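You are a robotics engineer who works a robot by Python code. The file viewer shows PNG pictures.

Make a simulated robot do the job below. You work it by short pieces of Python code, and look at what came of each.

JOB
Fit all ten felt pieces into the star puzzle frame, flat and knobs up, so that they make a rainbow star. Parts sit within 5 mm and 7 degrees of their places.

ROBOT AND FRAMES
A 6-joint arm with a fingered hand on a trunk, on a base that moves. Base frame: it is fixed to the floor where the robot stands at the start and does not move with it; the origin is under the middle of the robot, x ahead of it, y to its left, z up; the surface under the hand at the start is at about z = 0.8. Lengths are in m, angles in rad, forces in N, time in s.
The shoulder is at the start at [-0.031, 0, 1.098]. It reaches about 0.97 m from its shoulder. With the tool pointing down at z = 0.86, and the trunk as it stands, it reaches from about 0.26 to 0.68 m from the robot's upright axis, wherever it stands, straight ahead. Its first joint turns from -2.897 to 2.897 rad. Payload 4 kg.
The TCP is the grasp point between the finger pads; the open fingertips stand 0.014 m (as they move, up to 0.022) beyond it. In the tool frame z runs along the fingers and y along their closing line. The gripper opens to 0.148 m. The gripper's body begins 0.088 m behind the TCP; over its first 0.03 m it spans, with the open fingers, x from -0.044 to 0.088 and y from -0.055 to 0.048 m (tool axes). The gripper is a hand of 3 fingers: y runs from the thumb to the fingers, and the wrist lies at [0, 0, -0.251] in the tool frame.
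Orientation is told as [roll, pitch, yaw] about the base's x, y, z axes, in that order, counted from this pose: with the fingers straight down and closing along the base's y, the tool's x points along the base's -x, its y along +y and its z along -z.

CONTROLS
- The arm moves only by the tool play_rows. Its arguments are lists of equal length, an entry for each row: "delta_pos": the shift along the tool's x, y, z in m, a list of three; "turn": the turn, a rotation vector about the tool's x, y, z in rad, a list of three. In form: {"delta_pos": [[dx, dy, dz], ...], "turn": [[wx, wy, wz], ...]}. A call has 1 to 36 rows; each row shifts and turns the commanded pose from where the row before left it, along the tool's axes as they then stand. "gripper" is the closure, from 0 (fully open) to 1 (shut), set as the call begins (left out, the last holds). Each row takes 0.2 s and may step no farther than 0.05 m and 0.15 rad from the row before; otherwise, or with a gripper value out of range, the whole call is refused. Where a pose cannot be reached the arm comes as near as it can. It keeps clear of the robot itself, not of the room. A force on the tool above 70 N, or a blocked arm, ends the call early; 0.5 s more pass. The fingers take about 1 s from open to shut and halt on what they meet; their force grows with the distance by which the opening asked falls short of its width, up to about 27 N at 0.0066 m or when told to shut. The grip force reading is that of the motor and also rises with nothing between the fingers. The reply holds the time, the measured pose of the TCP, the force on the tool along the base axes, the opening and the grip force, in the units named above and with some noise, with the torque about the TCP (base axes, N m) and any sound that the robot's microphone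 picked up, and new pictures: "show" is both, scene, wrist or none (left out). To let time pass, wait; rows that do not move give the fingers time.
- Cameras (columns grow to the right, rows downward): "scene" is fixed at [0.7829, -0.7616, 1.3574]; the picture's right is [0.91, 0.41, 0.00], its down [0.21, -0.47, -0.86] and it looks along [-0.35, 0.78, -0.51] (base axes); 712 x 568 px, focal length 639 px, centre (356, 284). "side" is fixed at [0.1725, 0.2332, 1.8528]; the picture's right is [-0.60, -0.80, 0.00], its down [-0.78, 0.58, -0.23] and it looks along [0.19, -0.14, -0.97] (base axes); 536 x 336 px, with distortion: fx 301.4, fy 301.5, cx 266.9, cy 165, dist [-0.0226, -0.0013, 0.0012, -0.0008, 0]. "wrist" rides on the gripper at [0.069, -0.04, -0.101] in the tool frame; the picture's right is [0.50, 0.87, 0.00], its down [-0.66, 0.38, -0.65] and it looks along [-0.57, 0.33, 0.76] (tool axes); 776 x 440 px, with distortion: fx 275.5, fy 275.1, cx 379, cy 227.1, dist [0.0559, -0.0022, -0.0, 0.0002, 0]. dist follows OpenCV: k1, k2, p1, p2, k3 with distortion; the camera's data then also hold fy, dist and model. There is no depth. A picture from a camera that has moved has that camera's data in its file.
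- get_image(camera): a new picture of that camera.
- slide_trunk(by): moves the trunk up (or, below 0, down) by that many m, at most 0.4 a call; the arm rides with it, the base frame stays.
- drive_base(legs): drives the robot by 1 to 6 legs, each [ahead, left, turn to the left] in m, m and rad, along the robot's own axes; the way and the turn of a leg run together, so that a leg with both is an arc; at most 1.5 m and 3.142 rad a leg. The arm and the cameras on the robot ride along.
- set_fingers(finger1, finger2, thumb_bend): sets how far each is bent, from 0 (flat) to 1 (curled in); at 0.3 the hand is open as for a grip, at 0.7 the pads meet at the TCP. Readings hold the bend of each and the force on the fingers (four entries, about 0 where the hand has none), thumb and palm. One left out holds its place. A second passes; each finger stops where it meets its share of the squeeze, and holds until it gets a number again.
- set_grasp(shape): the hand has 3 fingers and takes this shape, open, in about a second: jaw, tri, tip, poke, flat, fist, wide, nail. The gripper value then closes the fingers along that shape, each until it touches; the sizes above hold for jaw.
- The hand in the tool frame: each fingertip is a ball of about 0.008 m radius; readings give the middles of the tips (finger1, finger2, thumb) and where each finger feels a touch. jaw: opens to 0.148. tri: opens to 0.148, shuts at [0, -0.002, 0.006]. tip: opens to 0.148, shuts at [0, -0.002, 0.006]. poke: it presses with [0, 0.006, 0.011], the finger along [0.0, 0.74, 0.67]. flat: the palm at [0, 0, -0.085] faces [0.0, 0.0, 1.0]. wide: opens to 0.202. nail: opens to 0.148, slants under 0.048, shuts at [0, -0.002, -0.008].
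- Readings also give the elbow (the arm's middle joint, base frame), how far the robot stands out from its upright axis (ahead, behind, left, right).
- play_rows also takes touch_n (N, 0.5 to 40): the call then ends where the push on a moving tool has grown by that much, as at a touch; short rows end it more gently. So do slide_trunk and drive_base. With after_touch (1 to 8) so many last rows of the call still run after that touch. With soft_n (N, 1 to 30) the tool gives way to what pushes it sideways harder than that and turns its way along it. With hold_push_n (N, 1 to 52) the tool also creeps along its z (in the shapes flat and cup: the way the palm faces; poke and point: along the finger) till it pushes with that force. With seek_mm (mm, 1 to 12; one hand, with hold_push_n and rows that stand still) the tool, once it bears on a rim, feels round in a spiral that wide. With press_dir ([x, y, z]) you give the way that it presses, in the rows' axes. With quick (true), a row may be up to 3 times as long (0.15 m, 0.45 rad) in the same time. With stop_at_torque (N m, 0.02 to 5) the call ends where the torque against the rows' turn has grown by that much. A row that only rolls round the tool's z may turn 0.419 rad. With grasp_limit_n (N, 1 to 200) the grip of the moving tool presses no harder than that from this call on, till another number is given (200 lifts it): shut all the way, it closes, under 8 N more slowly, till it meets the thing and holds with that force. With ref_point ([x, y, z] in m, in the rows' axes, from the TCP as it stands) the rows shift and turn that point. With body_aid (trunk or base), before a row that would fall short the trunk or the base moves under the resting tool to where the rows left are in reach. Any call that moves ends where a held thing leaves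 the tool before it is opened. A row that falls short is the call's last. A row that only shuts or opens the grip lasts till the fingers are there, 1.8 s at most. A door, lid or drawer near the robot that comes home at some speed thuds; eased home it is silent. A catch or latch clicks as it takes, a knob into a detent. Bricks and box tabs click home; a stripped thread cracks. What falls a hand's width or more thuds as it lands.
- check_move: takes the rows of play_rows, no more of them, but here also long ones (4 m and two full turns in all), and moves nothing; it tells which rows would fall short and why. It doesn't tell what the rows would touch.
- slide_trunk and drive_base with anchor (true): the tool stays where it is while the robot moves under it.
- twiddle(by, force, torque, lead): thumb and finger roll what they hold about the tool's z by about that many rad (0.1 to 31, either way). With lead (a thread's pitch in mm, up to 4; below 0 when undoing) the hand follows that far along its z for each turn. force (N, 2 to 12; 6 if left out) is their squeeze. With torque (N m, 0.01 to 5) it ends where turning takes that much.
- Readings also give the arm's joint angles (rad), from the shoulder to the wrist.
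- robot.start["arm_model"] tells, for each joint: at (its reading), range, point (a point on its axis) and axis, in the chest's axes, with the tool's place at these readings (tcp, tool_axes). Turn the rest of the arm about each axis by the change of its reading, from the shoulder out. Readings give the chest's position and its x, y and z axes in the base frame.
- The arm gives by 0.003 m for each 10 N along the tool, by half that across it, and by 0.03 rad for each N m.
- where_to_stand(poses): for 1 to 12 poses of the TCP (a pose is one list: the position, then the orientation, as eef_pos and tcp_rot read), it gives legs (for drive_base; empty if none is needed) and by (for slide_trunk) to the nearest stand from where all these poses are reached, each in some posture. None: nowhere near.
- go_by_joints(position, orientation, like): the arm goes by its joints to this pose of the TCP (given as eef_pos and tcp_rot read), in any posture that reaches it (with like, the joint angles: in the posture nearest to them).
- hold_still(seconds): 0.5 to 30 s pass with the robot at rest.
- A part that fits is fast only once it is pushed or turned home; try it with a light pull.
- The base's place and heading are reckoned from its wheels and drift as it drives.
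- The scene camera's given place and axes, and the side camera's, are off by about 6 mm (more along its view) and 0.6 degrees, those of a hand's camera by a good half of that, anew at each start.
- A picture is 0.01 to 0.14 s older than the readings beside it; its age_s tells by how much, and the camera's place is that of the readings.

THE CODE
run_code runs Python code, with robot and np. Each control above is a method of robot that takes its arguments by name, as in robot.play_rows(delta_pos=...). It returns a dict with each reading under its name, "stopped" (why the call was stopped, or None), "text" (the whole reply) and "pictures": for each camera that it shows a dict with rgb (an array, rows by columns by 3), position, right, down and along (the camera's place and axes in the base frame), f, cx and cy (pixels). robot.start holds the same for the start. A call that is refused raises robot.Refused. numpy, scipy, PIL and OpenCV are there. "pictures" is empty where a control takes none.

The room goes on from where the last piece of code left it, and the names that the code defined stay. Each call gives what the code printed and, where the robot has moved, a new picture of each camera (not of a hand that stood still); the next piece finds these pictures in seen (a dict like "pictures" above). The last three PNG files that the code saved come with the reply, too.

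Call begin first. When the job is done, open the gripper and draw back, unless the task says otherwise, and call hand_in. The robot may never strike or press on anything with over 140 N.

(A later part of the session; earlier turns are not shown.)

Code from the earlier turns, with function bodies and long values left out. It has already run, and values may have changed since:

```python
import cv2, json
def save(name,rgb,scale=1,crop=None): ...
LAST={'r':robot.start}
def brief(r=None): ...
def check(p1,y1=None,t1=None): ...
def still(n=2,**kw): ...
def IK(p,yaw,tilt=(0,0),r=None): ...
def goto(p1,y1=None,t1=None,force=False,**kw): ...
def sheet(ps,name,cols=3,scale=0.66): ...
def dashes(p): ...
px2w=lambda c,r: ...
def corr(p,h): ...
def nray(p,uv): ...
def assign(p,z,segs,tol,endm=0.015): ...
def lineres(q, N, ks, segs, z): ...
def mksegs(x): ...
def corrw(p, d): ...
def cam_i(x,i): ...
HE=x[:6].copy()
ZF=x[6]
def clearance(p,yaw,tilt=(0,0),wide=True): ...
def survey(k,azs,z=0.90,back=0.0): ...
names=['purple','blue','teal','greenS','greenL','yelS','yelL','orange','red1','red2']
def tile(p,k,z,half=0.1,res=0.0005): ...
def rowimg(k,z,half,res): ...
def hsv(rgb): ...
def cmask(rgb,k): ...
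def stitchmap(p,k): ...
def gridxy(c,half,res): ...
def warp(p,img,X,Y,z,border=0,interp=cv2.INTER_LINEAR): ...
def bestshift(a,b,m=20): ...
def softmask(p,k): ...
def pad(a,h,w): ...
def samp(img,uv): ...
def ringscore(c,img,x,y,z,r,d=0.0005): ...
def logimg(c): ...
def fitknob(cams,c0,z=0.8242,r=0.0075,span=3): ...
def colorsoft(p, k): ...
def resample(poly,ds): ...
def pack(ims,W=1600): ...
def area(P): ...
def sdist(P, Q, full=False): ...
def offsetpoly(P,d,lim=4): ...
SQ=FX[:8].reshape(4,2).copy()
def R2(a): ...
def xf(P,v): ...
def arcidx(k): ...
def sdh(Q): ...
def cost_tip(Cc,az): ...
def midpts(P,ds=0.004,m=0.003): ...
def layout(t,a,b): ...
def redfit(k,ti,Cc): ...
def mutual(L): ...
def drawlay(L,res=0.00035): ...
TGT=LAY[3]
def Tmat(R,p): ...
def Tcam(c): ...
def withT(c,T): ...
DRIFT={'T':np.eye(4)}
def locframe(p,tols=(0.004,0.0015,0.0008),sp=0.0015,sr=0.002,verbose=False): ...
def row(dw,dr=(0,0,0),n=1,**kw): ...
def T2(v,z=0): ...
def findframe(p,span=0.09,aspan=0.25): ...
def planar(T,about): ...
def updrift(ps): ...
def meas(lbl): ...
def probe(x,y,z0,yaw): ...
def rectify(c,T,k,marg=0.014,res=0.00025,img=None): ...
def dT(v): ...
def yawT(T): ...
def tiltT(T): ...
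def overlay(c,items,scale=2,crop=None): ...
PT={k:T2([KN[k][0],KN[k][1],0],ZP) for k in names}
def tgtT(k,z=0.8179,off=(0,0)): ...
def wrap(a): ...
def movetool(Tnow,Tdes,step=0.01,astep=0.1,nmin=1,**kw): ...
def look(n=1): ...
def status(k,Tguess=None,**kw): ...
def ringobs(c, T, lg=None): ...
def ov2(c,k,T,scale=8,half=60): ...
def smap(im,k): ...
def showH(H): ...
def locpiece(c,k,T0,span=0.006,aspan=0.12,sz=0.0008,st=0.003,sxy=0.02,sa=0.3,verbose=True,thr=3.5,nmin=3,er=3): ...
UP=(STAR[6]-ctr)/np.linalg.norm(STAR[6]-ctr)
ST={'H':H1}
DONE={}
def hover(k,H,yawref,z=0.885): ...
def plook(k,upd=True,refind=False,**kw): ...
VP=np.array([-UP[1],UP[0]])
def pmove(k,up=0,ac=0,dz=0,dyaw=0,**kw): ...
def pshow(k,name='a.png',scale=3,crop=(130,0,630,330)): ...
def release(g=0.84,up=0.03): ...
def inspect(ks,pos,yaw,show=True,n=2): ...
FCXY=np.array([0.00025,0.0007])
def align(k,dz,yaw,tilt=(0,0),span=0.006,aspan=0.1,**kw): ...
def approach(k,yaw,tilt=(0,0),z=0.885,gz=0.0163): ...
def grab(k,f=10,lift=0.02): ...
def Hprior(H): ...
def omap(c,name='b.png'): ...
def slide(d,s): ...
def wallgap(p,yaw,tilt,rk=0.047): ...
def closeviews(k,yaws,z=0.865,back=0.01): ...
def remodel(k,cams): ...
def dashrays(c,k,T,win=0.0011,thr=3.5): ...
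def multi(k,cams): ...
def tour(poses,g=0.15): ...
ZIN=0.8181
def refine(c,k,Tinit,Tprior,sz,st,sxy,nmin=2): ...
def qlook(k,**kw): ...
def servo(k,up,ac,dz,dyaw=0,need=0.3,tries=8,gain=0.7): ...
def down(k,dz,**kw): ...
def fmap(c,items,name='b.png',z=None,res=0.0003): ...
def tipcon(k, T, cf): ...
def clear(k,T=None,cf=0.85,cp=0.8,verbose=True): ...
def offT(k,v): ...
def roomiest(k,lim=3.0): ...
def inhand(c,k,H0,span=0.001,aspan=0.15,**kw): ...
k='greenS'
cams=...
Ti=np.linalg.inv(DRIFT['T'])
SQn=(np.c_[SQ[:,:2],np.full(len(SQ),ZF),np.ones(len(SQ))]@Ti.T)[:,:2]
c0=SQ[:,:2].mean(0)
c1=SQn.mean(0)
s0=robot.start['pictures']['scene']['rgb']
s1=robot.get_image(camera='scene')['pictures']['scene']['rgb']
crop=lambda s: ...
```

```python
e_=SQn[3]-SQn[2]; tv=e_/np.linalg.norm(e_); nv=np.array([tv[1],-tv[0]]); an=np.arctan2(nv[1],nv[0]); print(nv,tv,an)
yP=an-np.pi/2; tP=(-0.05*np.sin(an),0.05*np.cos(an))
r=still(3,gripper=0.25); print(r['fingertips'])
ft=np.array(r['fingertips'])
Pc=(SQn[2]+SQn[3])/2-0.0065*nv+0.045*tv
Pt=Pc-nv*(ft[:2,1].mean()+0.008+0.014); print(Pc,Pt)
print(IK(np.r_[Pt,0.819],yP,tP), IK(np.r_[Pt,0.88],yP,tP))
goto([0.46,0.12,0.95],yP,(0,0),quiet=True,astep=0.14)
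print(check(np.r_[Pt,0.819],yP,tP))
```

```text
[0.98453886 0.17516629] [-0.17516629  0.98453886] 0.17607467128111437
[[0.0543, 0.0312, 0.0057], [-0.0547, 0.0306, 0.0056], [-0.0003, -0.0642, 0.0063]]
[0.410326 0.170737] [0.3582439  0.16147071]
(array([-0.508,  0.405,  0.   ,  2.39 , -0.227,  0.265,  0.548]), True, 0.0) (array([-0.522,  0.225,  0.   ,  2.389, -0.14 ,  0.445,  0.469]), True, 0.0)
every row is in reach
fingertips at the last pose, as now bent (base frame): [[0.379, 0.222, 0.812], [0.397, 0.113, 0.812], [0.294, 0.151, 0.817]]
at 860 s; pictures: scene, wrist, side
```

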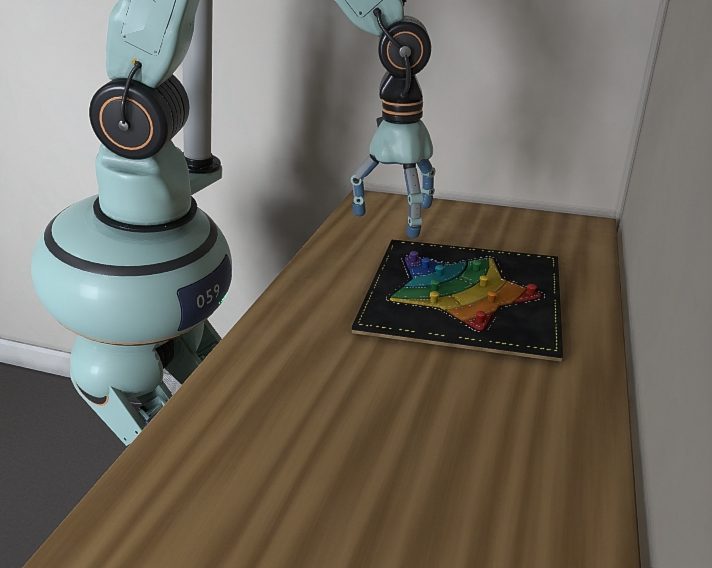

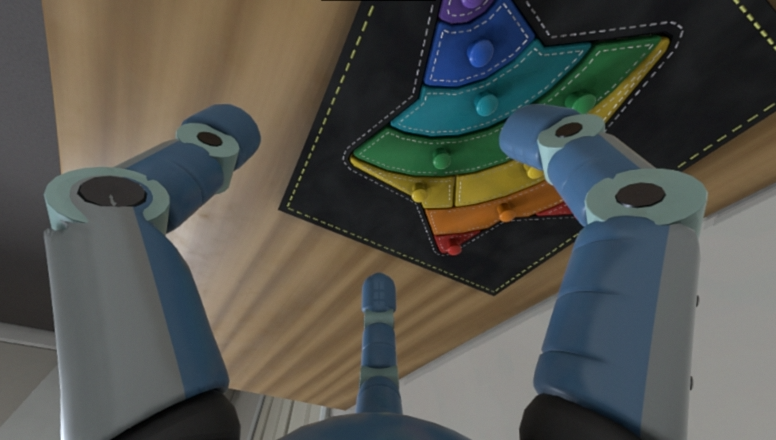

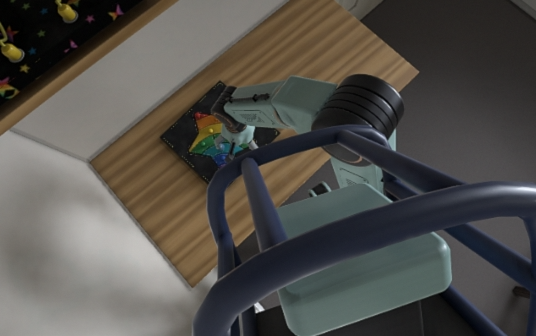

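```python
goto(np.r_[Pt,0.90],yP,tP,quiet=True,step=0.02)
goto(np.r_[Pt,0.845],yP,tP,quiet=True,step=0.01)
r=goto(np.r_[Pt,0.8195],yP,tP,step=0.004,touch_n=3); r=still(2); print(r['mean force'],r['finger forces'])
```

```text
t 864.9 pos [0.3583, 0.1616, 0.8204] yaw -1.396 tilt [-0.008  0.049] F [-0.2, -0.2, -0.4] w 0.11 gf 0.1 q [-0.508, 0.405, 0.0, 2.389, -0.22, 0.264, 0.541] 
[-0.09, -0.28, 0.14] [0.1, 0.1, 0.0, 0.0, 0.0, 0.0]
at 865 s; pictures: scene, wrist, side
```

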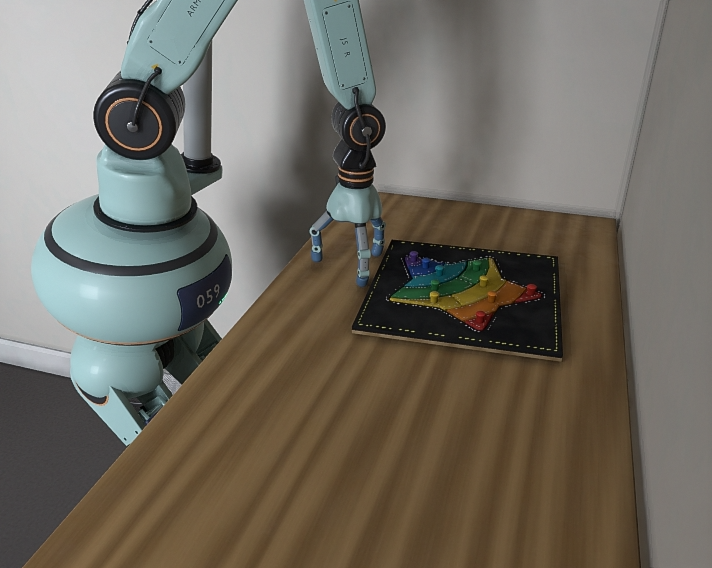

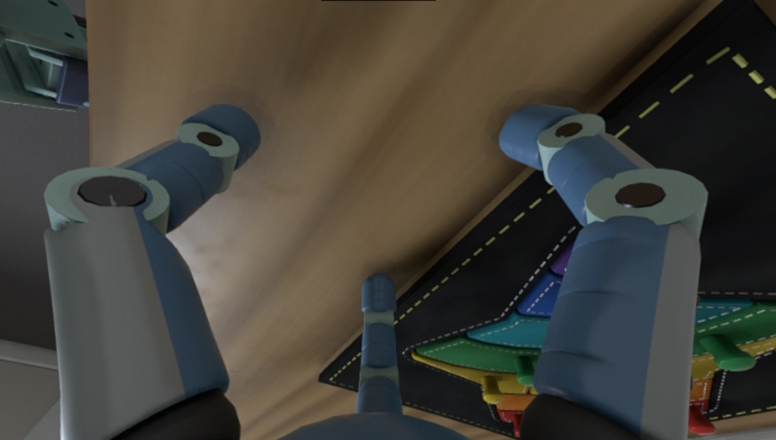

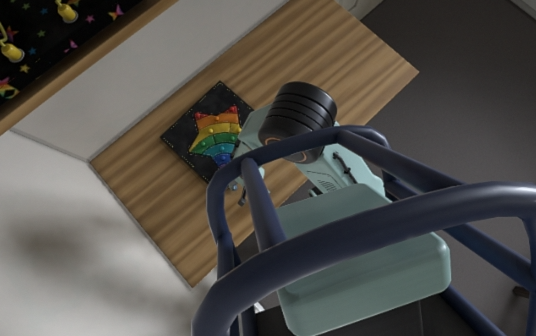

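```python
row([0,0,-0.0015],n=1,touch_n=3)
r=row(np.r_[nv*0.012,0],n=4,touch_n=7); print(r['stopped'],r['eef_pos'],r['force'],r['finger forces'])
for i in range(3):
    r=row(np.r_[nv*0.003,0],n=3,touch_n=7); print(r['stopped'],r['eef_pos'],r['force'],r['finger forces'],r['bend'])
    if r['stopped'] or abs(np.array(r['force'])[:2]@nv)>6: break
```

```text
None [0.3677, 0.1641, 0.8184] [-1.4, -0.9, 0.7] [1.0, 0.7, 0.1, 0.1, 0.0, 0.0]
None [0.371, 0.1632, 0.8188] [-5.9, -0.8, 1.5] [3.0, 2.9, 0.0, 0.0, 0.0, 0.0] [0.4, 0.41, 0.4]
None [0.3736, 0.1639, 0.8185] [-5.2, -1.0, 2.5] [2.7, 3.2, 0.0, 0.1, 0.0, 0.0] [0.4, 0.4, 0.4]
None [0.376, 0.1649, 0.8165] [-5.8, -0.5, 2.9] [2.1, 4.5, 0.0, 0.0, 0.1, 0.1] [0.4, 0.4, 0.4]
at 870 s; pictures: scene, wrist, side
```

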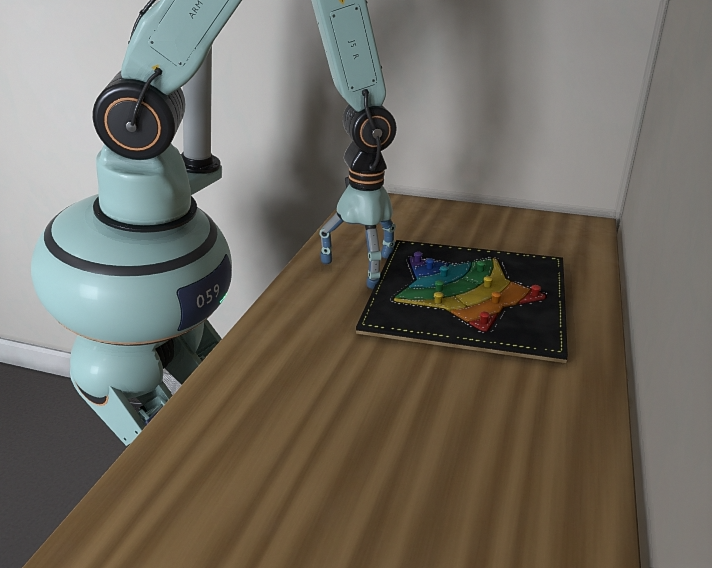

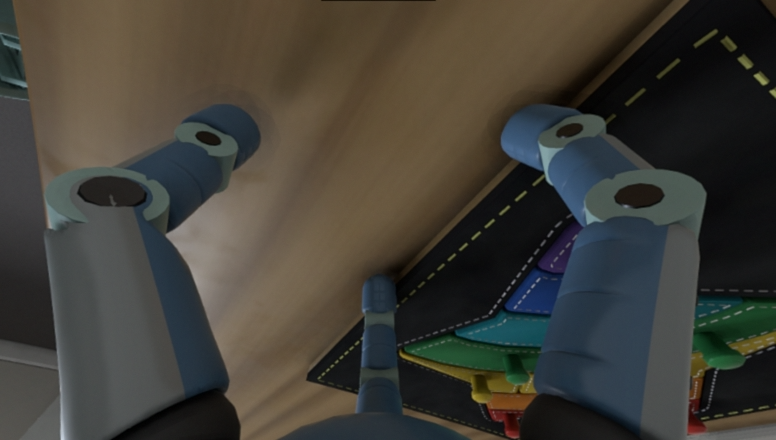

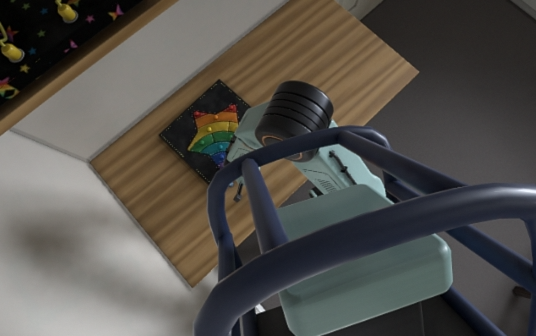

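```python
for i in range(4):
    dzc=0.0015 if LAST['r']['eef_pos'][2]<0.8175 else 0
    r=row(np.r_[nv*0.0056-tv*0.003,dzc],n=5,touch_n=7); print(r['stopped'],r['eef_pos'],r['tcp_rot'],r['force'],r['finger forces'])
    if r['stopped'] or np.linalg.norm(r['force'])>10: break
r=row(np.r_[-nv*0.008,0],n=4); r=row([0,0,0.07],n=6); brief(r)
```

```text
None [0.3829, 0.1622, 0.8193] [-0.049, 0.003, -1.399] [-3.4, 0.2, 0.1] [1.0, 2.3, 0.1, 0.1, 0.1, 0.0]
None [0.3882, 0.1616, 0.819] [-0.046, -0.003, -1.396] [-5.5, 0.5, 1.9] [2.0, 3.8, 0.0, 0.0, 0.0, 0.1]
None [0.3938, 0.1591, 0.819] [-0.05, 0.0, -1.396] [-4.7, -0.1, 0.0] [1.8, 2.7, 0.0, 0.0, 0.0, 0.1]
None [0.3996, 0.1584, 0.8198] [-0.048, 0.0, -1.394] [-5.8, 0.2, 1.8] [2.1, 2.7, 0.0, 0.1, 0.1, 0.1]
t 879.3 pos [0.394, 0.1566, 0.8911] yaw -1.396 tilt [-0.006  0.047] F [0.4, 0.0, -0.3] w 0.1116 gf 0.0 q [-0.463, 0.241, 0.0, 2.293, -0.11, 0.517, 0.38]
at 879 s; pictures: scene, wrist, side
```

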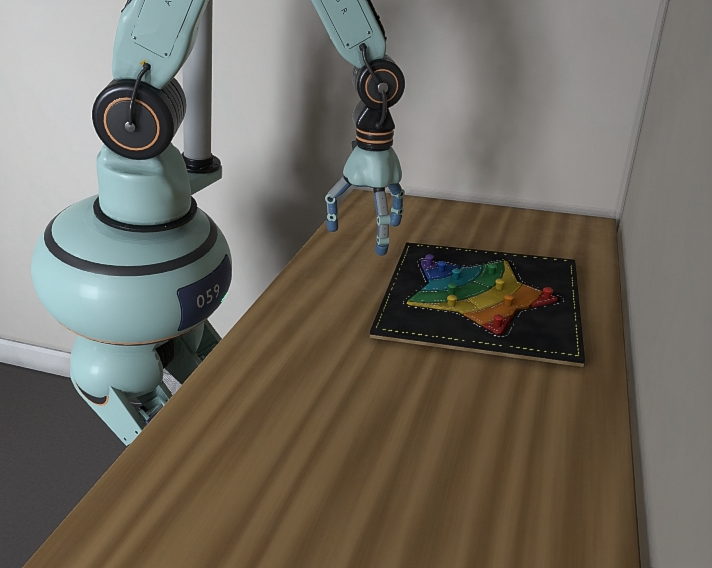

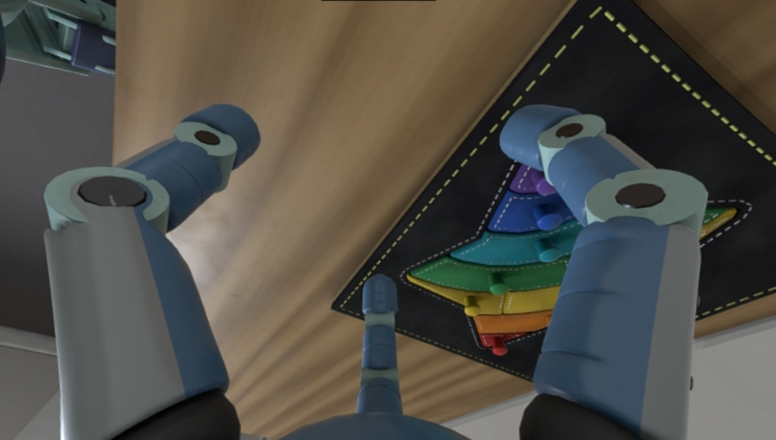

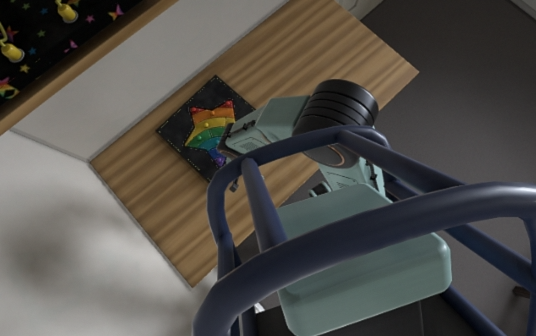

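```python
goto([0.53,0.14,0.92],0.2,(0,0),quiet=True,astep=0.14,gripper=0.15); still(1)
p=look(3)
```

```text
at 883 s; pictures: scene, wrist, side
```

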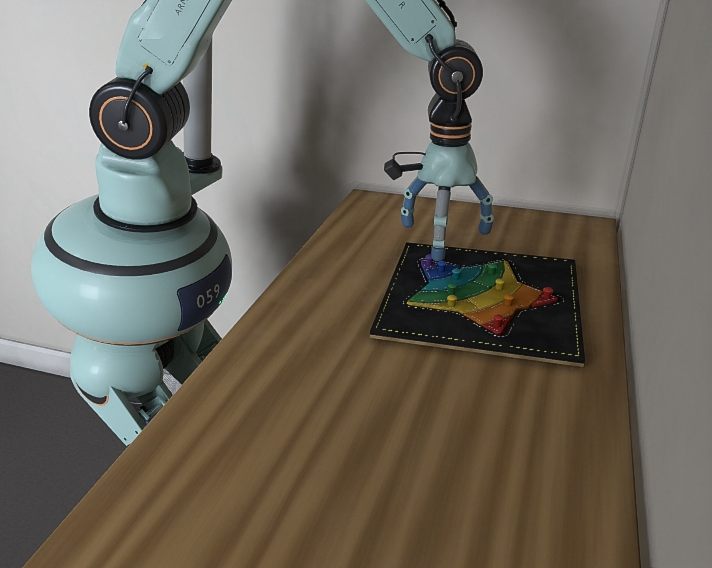

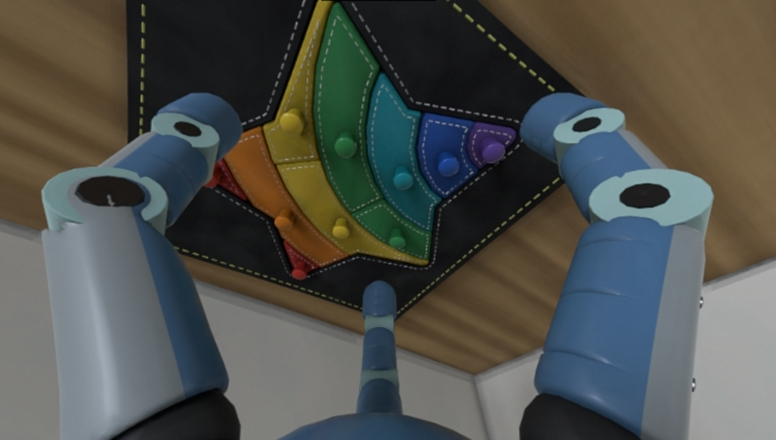

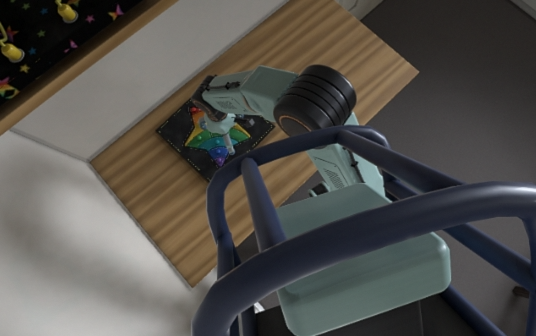

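```python
Dold=DRIFT['T'].copy()
M,v,sc,n=findframe(p); print(v,sc,n); DRIFT['T']=M@DRIFT['T']; updrift([p])
Ti=np.linalg.inv(DRIFT['T']); SQ2=(np.c_[SQ[:,:2],np.full(4,ZF),np.ones(4)]@Ti.T)[:,:2]; c2=SQ2.mean(0)
print('centre',c2,'from start %.1f mm'%(np.linalg.norm(c2-c0)*1e3),'pushed %.1f mm'%(np.linalg.norm(c2-c1)*1e3),'turn from start %.1f deg'%np.degrees(yawT(Ti)),'corners from start',np.round(np.linalg.norm(SQ2-SQ,axis=1)*1e3,1))
s=c2-c1
cams=tour([((x+s[0],y+s[1],0.895),w) for (x,y),w in [((0.50,0.18),0.2),((0.51,0.15),1.0),((0.55,0.07),1.0),((0.60,0.10),0.3),((0.62,0.16),0.3),((0.57,0.21),0.2),((0.60,0.17),-0.5),((0.53,0.15),-0.5)]])
for j in names: multi(j,cams)
```

```text
[-0.029  0.002  0.005] 144.24554110739922 210
frame n=138 rms=0.11px d=[-1.1  0.3  1.  -0.8  0.1 -3.7]
frame centre now [0.592  0.1577] turn 0.065 spread [0. 0. 0.]
centre [0.59896651 0.15348063] from start 37.7 mm pushed 29.9 mm turn from start 3.7 deg corners from start [51.  42.1 24.5 37.7]
frame n=139 rms=0.16px d=[-0.4 -0.   0.3 -0.5  0.9 -1.3]
frame n=120 rms=0.11px d=[ 1.8  0.4  1.1  0.4 -1.7 -0.9]
frame n=157 rms=0.17px d=[-0.5 -1.   0.5 -0.2 -1.3 -2.5]
frame n=124 rms=0.13px d=[-0.6  0.5 -0.8  0.1 -0.8  0.1]
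frame n=105 rms=0.11px d=[-0.1  0.4  0.3 -0.5 -0.5 -1.4]
frame n=102 rms=0.13px d=[ 0.7 -0.2  0.8  0.9 -1.  -0.5]
frame n=105 rms=0.09px d=[-0.4 -0.1 -0.2  1.7 -0.9  0.2]
frame n=132 rms=0.14px d=[-0.5  0.   0.5  0.4 -0.7  0.9]
purple  views 4 n= 52 up  0.77 ac  0.20 dz -0.31(0.09) dyaw -0.010 tilt [-0.005  0.004](0.005) edge z -0.4..-0.2
blue    views 6 n=130 up  1.29 ac -0.09 dz -0.21(0.05) dyaw  0.004 tilt [-0.001 -0.005](0.003) edge z -0.4..-0.1
teal    views 8 n=323 up  0.63 ac  0.11 dz -0.24(0.03) dyaw  0.003 tilt [0.001 0.001](0.001) edge z -0.3..-0.2
greenS  views 8 n=300 up  1.12 ac  0.95 dz -0.22(0.03) dyaw  0.005 tilt [0.001 0.001](0.001) edge z -0.3..-0.2
greenL  views 8 n=344 up  0.70 ac  0.49 dz -0.23(0.03) dyaw  0.010 tilt [-0.    -0.001](0.001) edge z -0.3..-0.2
yelS    views 6 n=163 up  0.54 ac  0.23 dz -0.20(0.04) dyaw  0.007 tilt [-0.007 -0.001](0.003) edge z -0.4..-0.1
yelL    views 8 n=492 up  1.91 ac  0.84 dz -0.11(0.03) dyaw  0.007 tilt [ 0.001 -0.003](0.001) edge z -0.3..0.0
orange  views 8 n=397 up  2.29 ac  0.30 dz -0.18(0.03) dyaw  0.012 tilt [-0.     0.001](0.001) edge z -0.2..-0.1
red1    views 6 n= 67 up  2.49 ac  0.69 dz -0.25(0.07) dyaw -0.005 tilt [0.006 0.003](0.006) edge z -0.4..-0.1
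red2    views 7 n= 86 up  3.30 ac  1.44 dz -0.07(0.07) dyaw  0.030 tilt [-0.007 -0.029](0.006) edge z -0.4..0.4
at 898 s; pictures: scene, wrist, side
```

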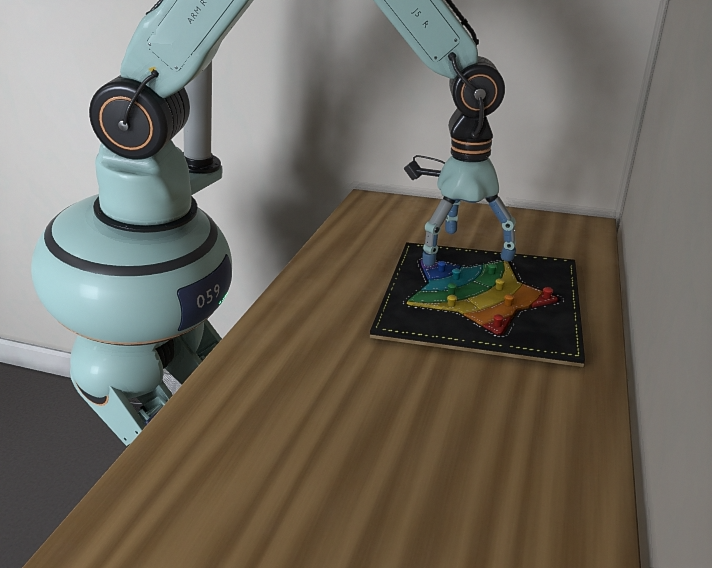

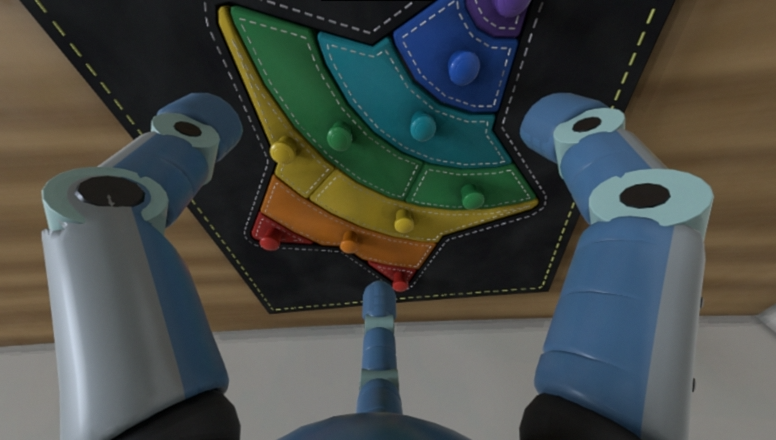

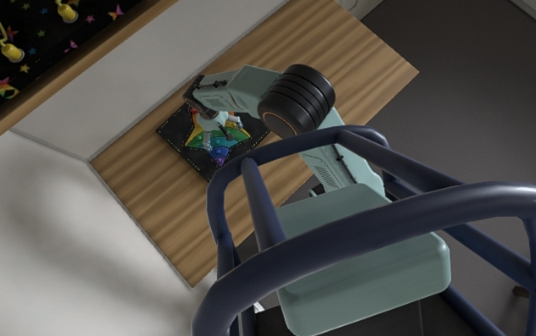

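```python
updrift([look(3)])
Ti=np.linalg.inv(DRIFT['T'])
KW={j:(Ti@DONE[j])[:2,3] for j in names}
for j in ['yelL','orange','red1','red2']:
    print(j,np.round(KW[j],4),[(i,int(np.linalg.norm(KW[i]-KW[j])*1e3),int(np.degrees(np.arctan2(*(KW[i]-KW[j])[::-1])))) for i in names if i!=j and np.linalg.norm(KW[i]-KW[j])<0.08])
goto([0.50,-0.14,0.99],0.0,(0,0),quiet=True)
ps0=robot.start['pictures']['scene']; ps1=robot.get_image(camera='scene')['pictures']['scene']
def corners(ps):
    g=ps['rgb'].astype(float); m=((g.max(2)<48)).astype(np.uint8); m[:225]=0; m[400:]=0; m[:,:345]=0; m[:,615:]=0
    m=cv2.morphologyEx(m,cv2.MORPH_CLOSE,np.ones((5,5))); cn=max(cv2.findContours(m,cv2.RETR_EXTERNAL,cv2.CHAIN_APPROX_NONE)[0],key=cv2.contourArea)[:,0].astype(float)
    d=np.array(ps['along'])+np.outer((cn[:,0]-ps['cx'])/ps['f'],ps['right'])+np.outer((cn[:,1]-ps['cy'])/ps['f'],ps['down']); o=np.array(ps['position'])
    Wd=(o+d*((ZF-o[2])/d[:,2])[:,None])[:,:2]; return cv2.minAreaRect((Wd*1e3).astype(np.float32))
a0,a1=corners(ps0),corners(ps1); print(a0,a1,np.array(a1[0])-a0[0],np.linalg.norm(np.array(a1[0])-a0[0]))
```

```text
frame n=134 rms=0.13px d=[-0.6  0.   0.5  0.6 -0.7  0.8]
frame centre now [0.5924 0.1575] turn 0.0642 spread [0. 0. 0.]
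yelL [0.6238 0.1726] [('teal', 76, 175), ('greenS', 53, 116), ('orange', 50, -60), ('red2', 77, 2)]
orange [0.6484 0.129 ] [('yelL', 50, 119), ('red1', 66, -91), ('red2', 70, 41)]
red1 [0.6468 0.0629] [('orange', 66, 88)]
red2 [0.7011 0.1756] [('yelL', 77, -177), ('orange', 70, -138)]
((632.6097412109375, 93.78671264648438), (308.53131103515625, 417.7095642089844), 7.549570083618164) ((607.7781982421875, 118.80530548095703), (305.1443176269531, 318.4765319824219), 10.676713943481445) [-24.83154297  25.01859283] 35.24961721247486
at 901 s; pictures: scene, wrist, side
```

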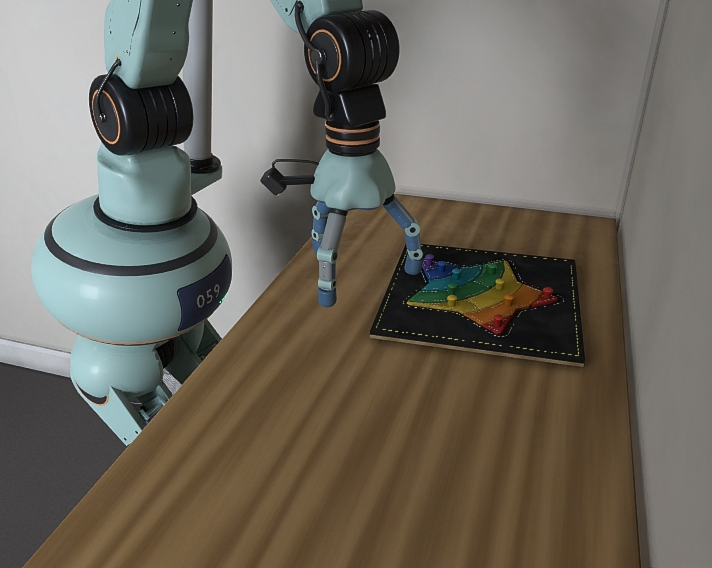

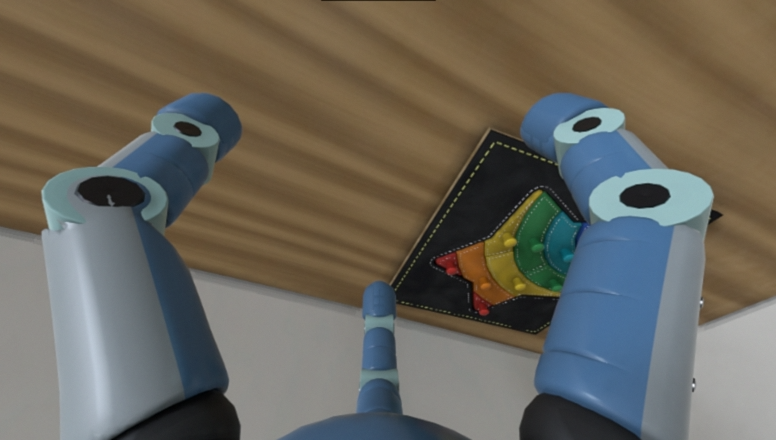

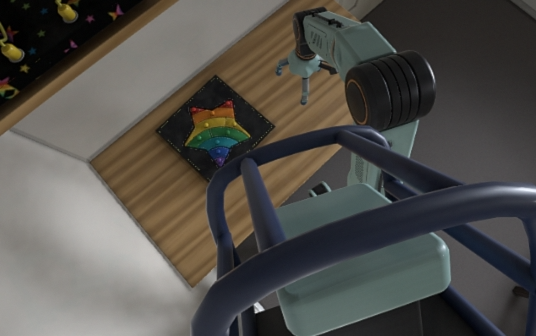

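```python
def bp(ps,uv):
    uv=np.array(uv); d=np.array(ps['along'])+np.outer((uv[:,0]-ps['cx'])/ps['f'],ps['right'])+np.outer((uv[:,1]-ps['cy'])/ps['f'],ps['down']); o=np.array(ps['position'])
    return (o+d*((ZF-o[2])/d[:,2])[:,None])[:,:2]
A0=bp(ps0,[(374.7,340),(593.7,381),(594.7,272.7),(421,249.3)]); A1=bp(ps1,[(370.5,334),(584.5,362),(576,260),(407.5,243.5)])
print(np.round(A1-A0,4),(A1-A0).mean(0),np.linalg.norm((A1-A0).mean(0)))
k='yelL'; Tb=Ti@DONE[k]; PT[k]=T2([Tb[0,3],Tb[1,3],yawT(Tb)],ZIN)
goto([0.60,0.15,0.92],0.0,(0,0),quiet=True,gripper=0.8)
ST['n']=0; ST['st']=0.04
H=approach(k,0.0,z=0.89); brief(LAST['r'])
```

```text
[[-0.0114  0.0113]
 [-0.0163  0.0372]
 [-0.0354  0.0336]
 [-0.0304  0.0116]] [-0.02338842  0.02341167] 0.03309266582405175
  n 46 piece [623.2 171.8 817. ] 0.097 tool-piece [ 2.4  2.1 73.3] tool tilt [ 0.001 -0.007]
  n 44 piece [623.9 173.4 817.2] 0.097 tool-piece [ 0.5 -0.3 39.4] tool tilt [0.005 0.004]
  n 50 piece [622.9 173.6 817. ] 0.096 tool-piece [-0.6 -0.2 24.2] tool tilt [-0.002  0.   ]
  in tool [-0.27  0.88 16.84] axis [ 0.002 -0.002 -1.   ] yaw 0.095
t 908.9 pos [0.6231, 0.1719, 0.8344] yaw 0.000 tilt [-0.002  0.001] F [0.1, -0.2, 0.3] w 0.0287 gf 0.0 q [-0.311, 0.714, 0.0, 1.534, -0.072, 0.75, -1.213]
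at 909 s; pictures: scene, wrist, side
```

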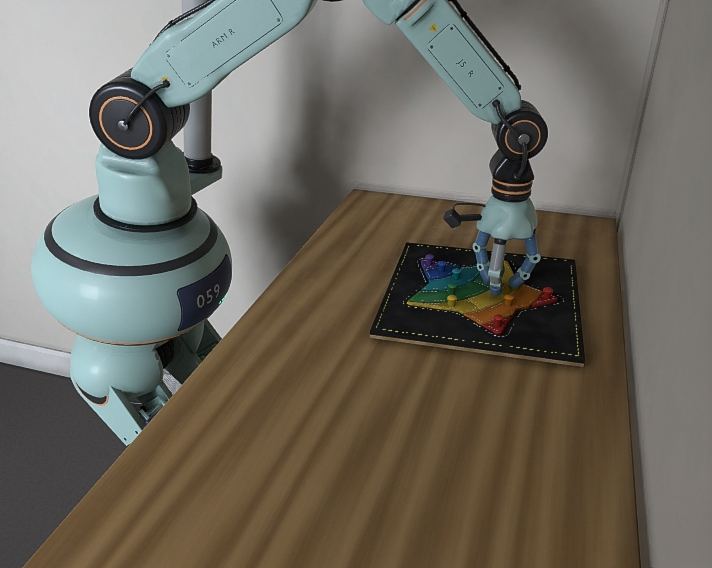

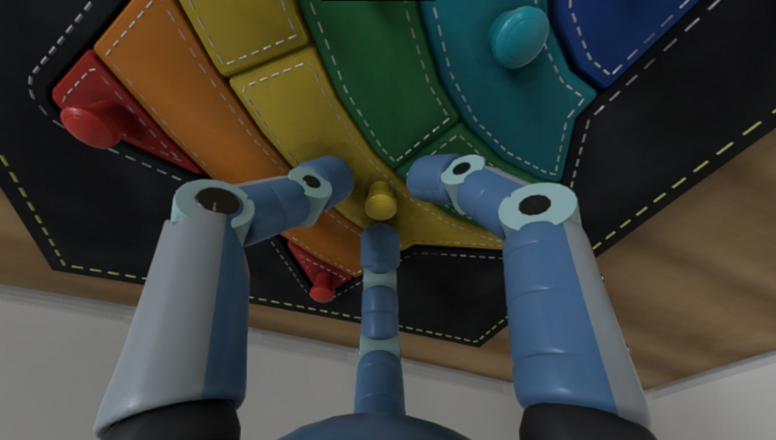

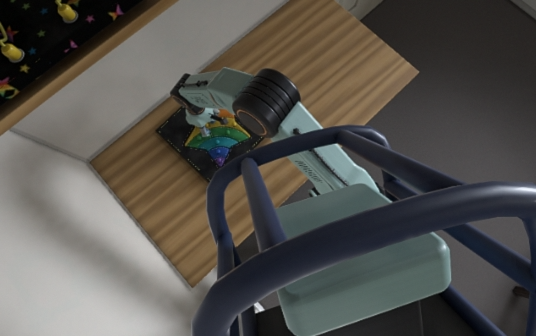

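```python
still(2,gripper=0.86); r=still(5,gripper=1.0,grasp_limit_n=6); print('closed',r['grip_width'],r['grasp_force'],r['finger forces'],r['mean force'])
H0=ST['H'].copy(); H0[:2,3]=FCXY; c=corr(look(),HE); H=inhand(c,k,H0,span=0.001,aspan=0.1,sxy=0.0006)
if H is not None: ST['H']=H
T=qlook(k)
def slide(k,up,ac):
    T=ST['T']; d=TGT[k][:2]+(UP*up+VP*ac)*1e-3-T[:2,3]; Td=ST['Tt'].copy(); Td[:2,3]+=d
    r=movetool(ST['Tt'],Td,step=0.0006,touch_n=3); return qlook(k)
T=slide(k,-0.3,0.0)
```

```text
closed 0.0094 5.5 [5.5, 5.7, 0.0, 0.0, 4.9, 0.0] [0.05, -0.09, 0.27]
  n=32 rms 0.09 sdtilt [0.003 0.009]  in tool [-0.18  0.78 16.36] axis [ 0.028 -0.012 -1.   ] yaw 0.108
frame n=90 rms=0.24px    n=33 rms 0.08   => err along UP 1.55, across 0.74 mm, dz 0.07, dyaw 0.0141, tilt [ 0.004 -0.015] F [0.65, 0.08, 0.29]
frame n=87 rms=0.24px    n=31 rms 0.07   => err along UP 0.38, across 0.58 mm, dz 0.19, dyaw 0.0158, tilt [ 0.014 -0.026] F [-0.6, 0.34, 0.03]
at 914 s; pictures: scene, wrist, side
```

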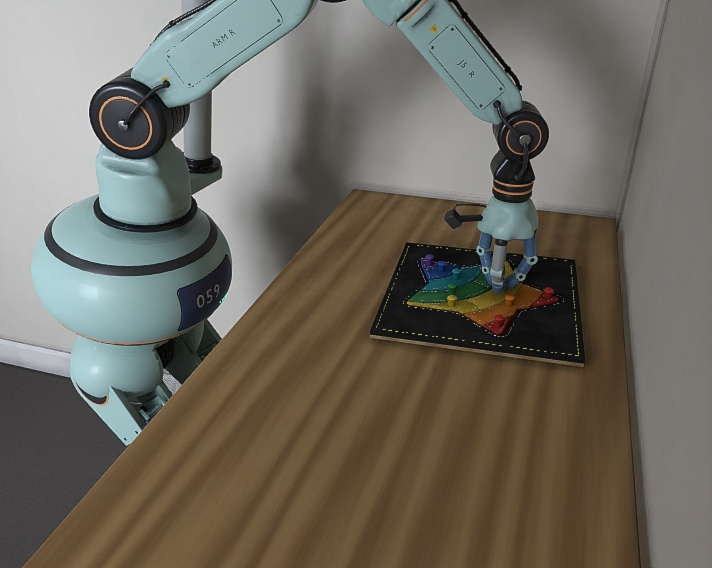

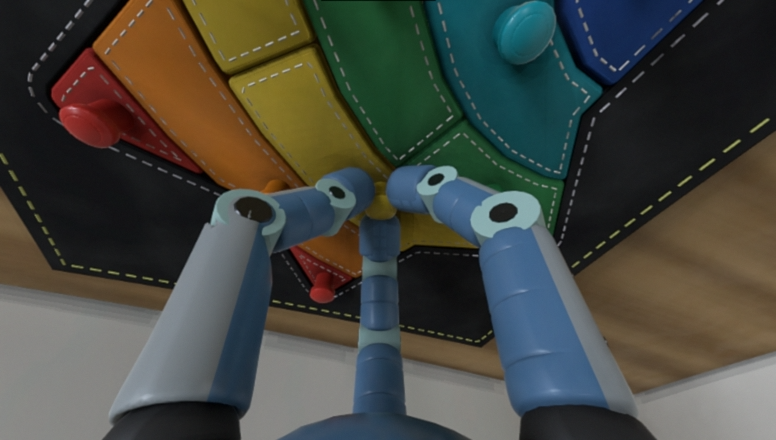

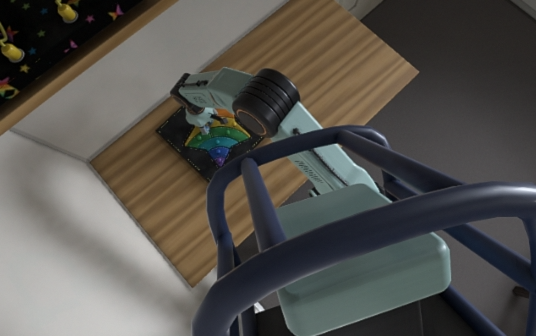

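```python
T=slide(k,-0.5,0.1)
release(0.84)
VIEWSET=[((x+s[0],y+s[1],0.895),w) for (x,y),w in [((0.62,0.16),0.3),((0.60,0.10),0.3),((0.55,0.07),1.0),((0.51,0.15),1.0),((0.50,0.18),0.2),((0.57,0.21),0.2),((0.60,0.17),-0.5),((0.53,0.15),-0.5)]]
cams=tour(VIEWSET)
for j in names: multi(j,cams)
```

```text
frame n=85 rms=0.24px    n=33 rms 0.14   => err along UP -0.79, across -0.73 mm, dz 0.52, dyaw 0.0189, tilt [ 0.013 -0.012] F [-0.53, -0.43, 0.48]
open 0.0235 [0.0, 0.1, 0.1, 0.1, 0.0, 0.0]
frame n=108 rms=0.10px d=[-1.2 -0.   1.6  0.5  0.9 -2.4]
frame n=119 rms=0.13px d=[-0.3  0.   0.9 -0.2 -1.6 -2.9]
frame n=160 rms=0.13px d=[ 0.5  0.1  0.8 -0.5  1.7 -0.6]
frame n=113 rms=0.10px d=[ 1.4 -0.4 -0.6 -0.4 -2.5 -0.8]
frame n=136 rms=0.13px d=[ 0.6  0.4  1.4 -0.1  0.  -2.6]
frame n=97 rms=0.08px d=[ 0.8 -1.1  0.4 -1.6  0.2 -1.2]
frame n=99 rms=0.10px d=[ 0.8  0.   0.3  0.4 -0.5 -2.8]
frame n=134 rms=0.14px d=[-0.1 -0.2 -0.2  0.3  0.2 -0.9]
purple  views 4 n= 52 up  0.76 ac  0.20 dz -0.28(0.09) dyaw -0.008 tilt [-0.01  0.01](0.005) edge z -0.6..-0.0
blue    views 6 n=125 up  1.28 ac -0.09 dz -0.20(0.06) dyaw  0.003 tilt [ 0.    -0.006](0.003) edge z -0.4..-0.0
teal    views 8 n=319 up  0.63 ac  0.12 dz -0.24(0.03) dyaw  0.002 tilt [ 0.001 -0.   ](0.001) edge z -0.3..-0.2
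greenS  views 8 n=309 up  1.12 ac  1.03 dz -0.17(0.03) dyaw  0.006 tilt [ 0.001 -0.   ](0.001) edge z -0.2..-0.1
greenL  views 8 n=341 up  0.70 ac  0.49 dz -0.22(0.03) dyaw  0.010 tilt [-0. -0.](0.001) edge z -0.2..-0.2
yelS    views 6 n=157 up  0.50 ac  0.21 dz -0.19(0.04) dyaw  0.007 tilt [-0.009  0.   ](0.003) edge z -0.5..-0.0
yelL    views 7 n=423 up -0.93 ac -0.69 dz -0.09(0.03) dyaw  0.017 tilt [ 0.002 -0.001](0.001) edge z -0.3..0.1
orange  views 8 n=401 up -0.61 ac -0.40 dz -0.18(0.03) dyaw  0.009 tilt [-0.001  0.   ](0.001) edge z -0.2..-0.1
red1    views 6 n= 67 up  0.07 ac  0.57 dz -0.20(0.07) dyaw -0.001 tilt [ 0.005 -0.007](0.006) edge z -0.4..0.1
red2    views 6 n= 78 up  0.26 ac  0.93 dz -0.13(0.08) dyaw  0.010 tilt [-0.012 -0.015](0.007) edge z -0.5..0.1
at 934 s; pictures: scene, wrist, side
```

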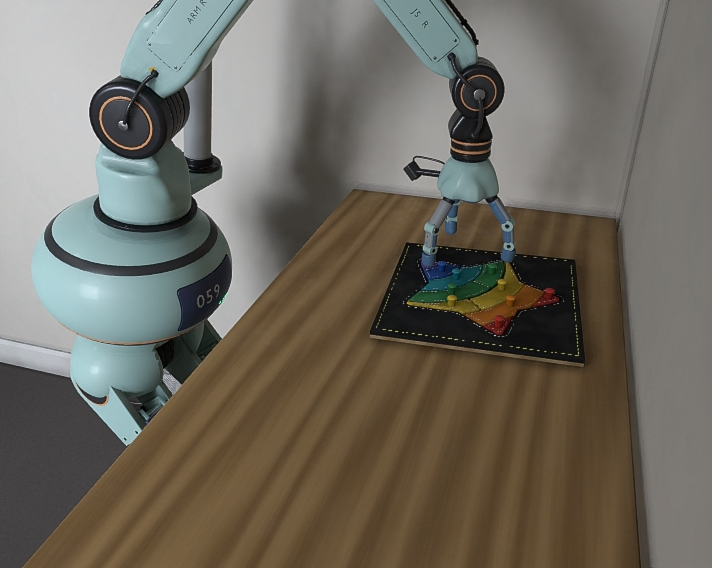

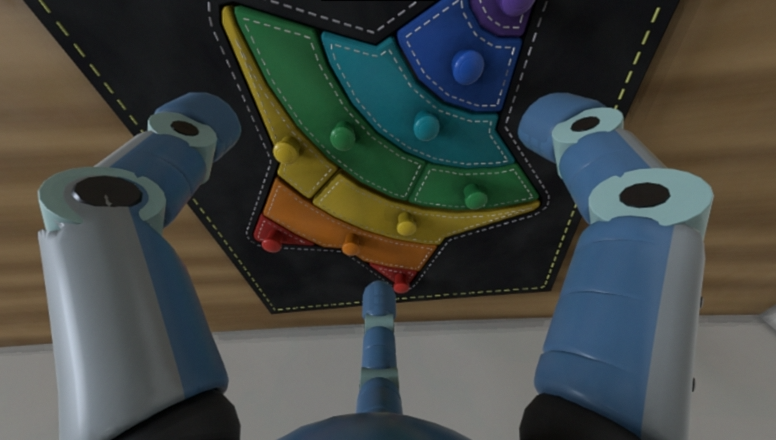

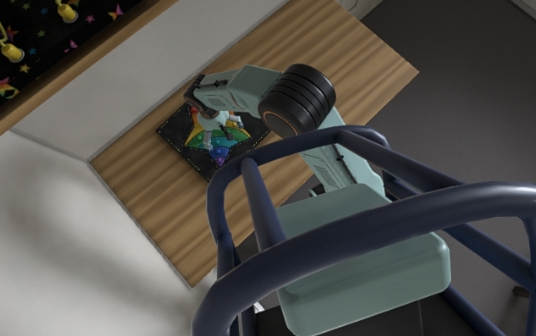

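```python
goto([0.53,0.13,0.97],-0.3,(0,0),quiet=True,gripper=0.0); still(1); w=look(2); save('b.png',w['rgb'],2)
goto([0.44,-0.16,1.03],-0.3,(0,0),quiet=True)
r=robot.hold_still(seconds=2); print(r['eef_pos'],r['grip_width'],r['finger forces'])
s1=robot.get_image(camera='scene')['pictures']['scene']['rgb']; save('a.png',s1[220:390,345:615],4)
```

```text
[0.4422, -0.1592, 1.0325] 0.1477 [0.1, 0.0, 0.0, 0.1, 0.0, 0.0]
at 940 s; pictures: scene, wrist, side, b.png, a.png
```

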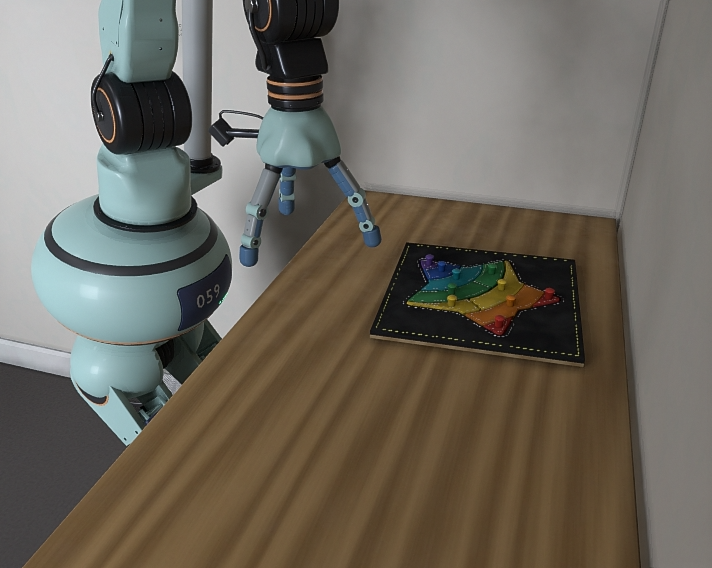

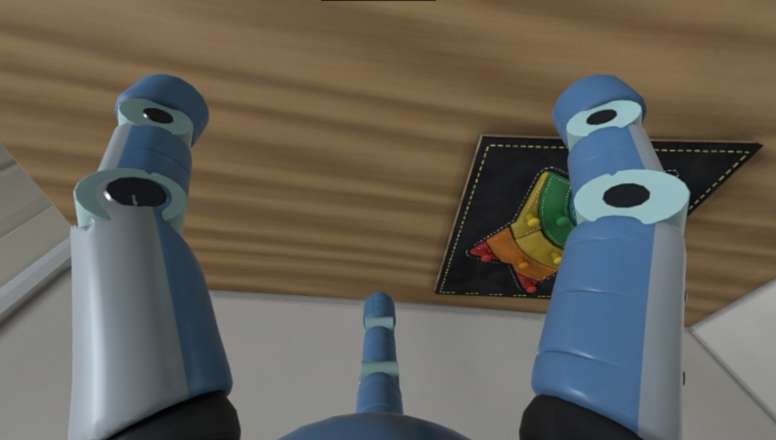

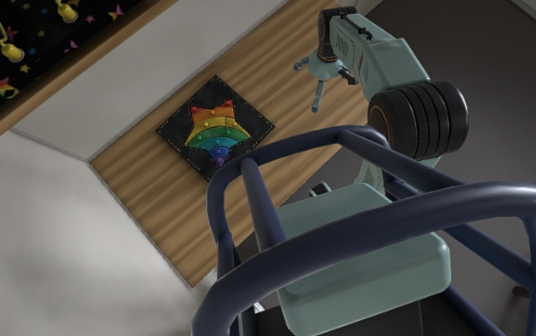

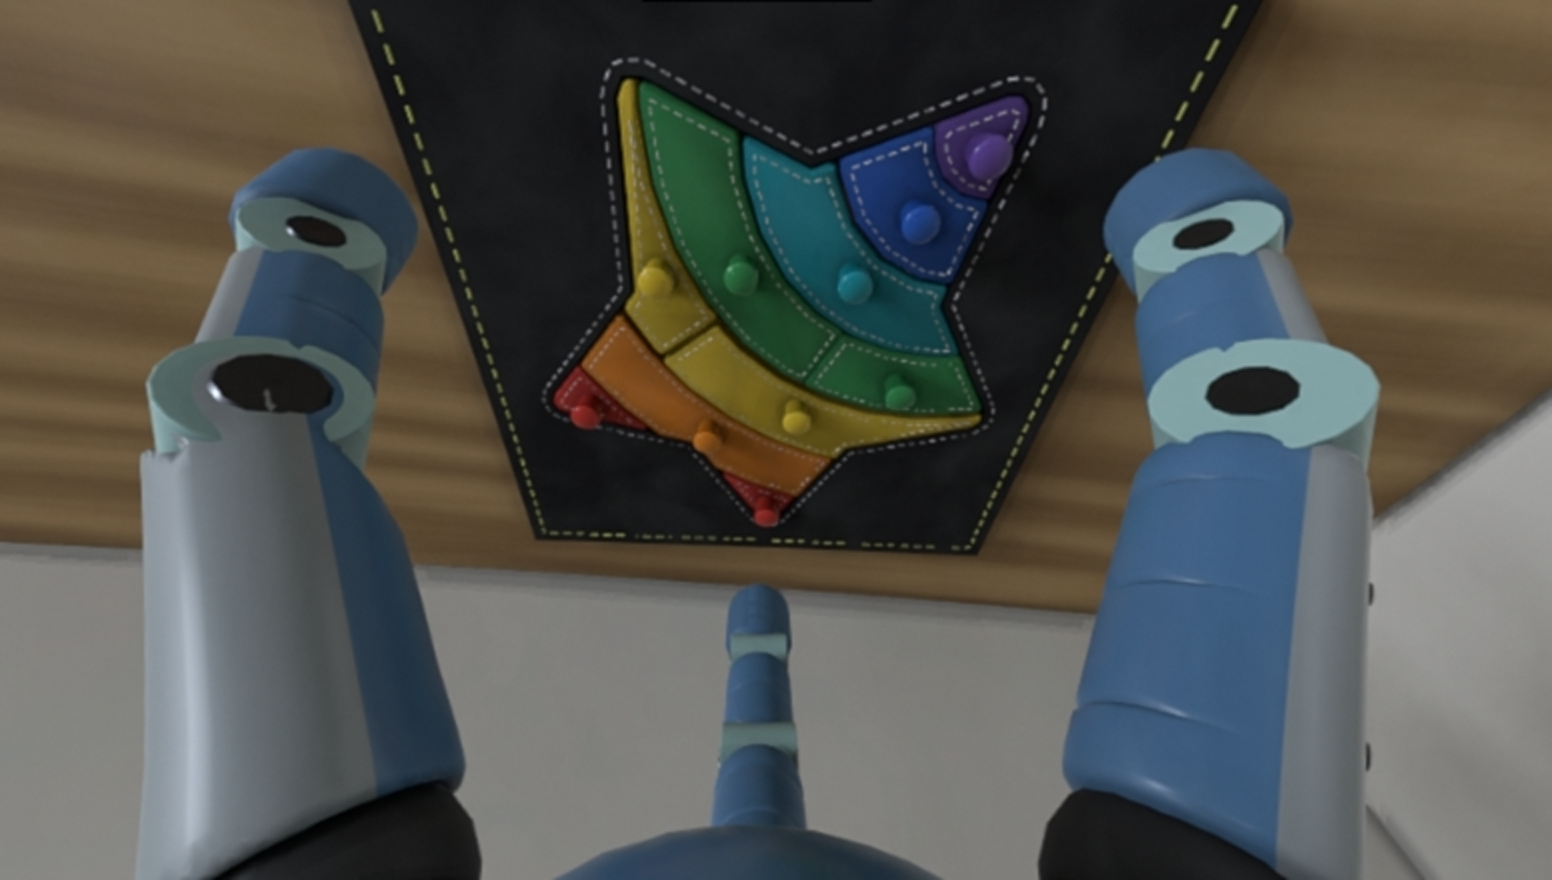

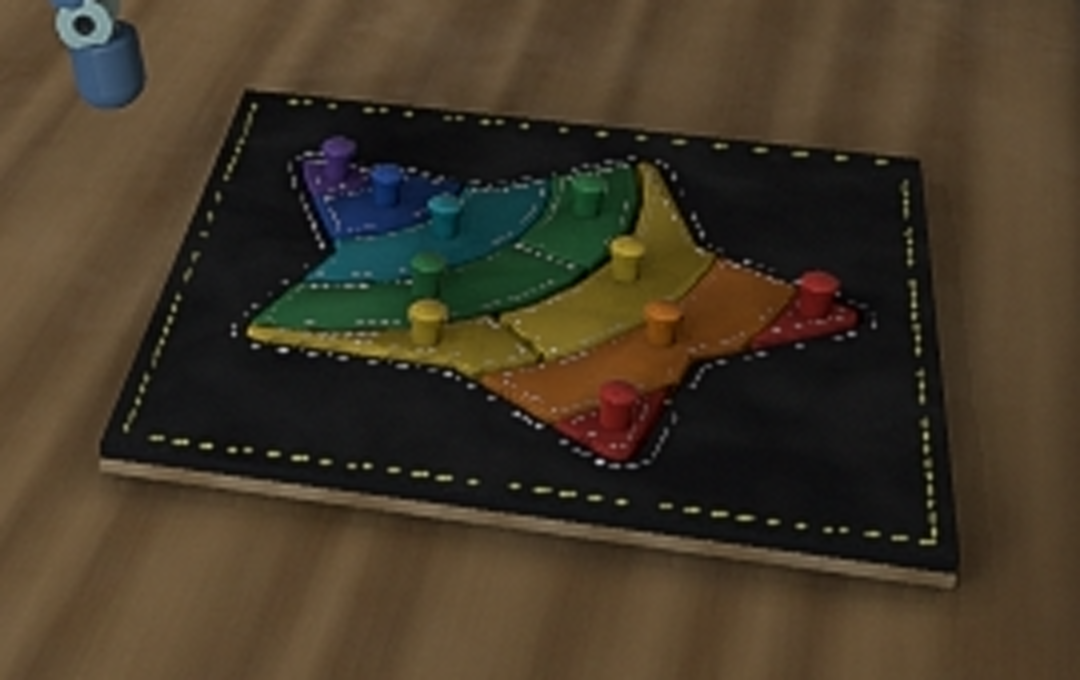

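Request:
hand_in()

```text
Handed in.
```

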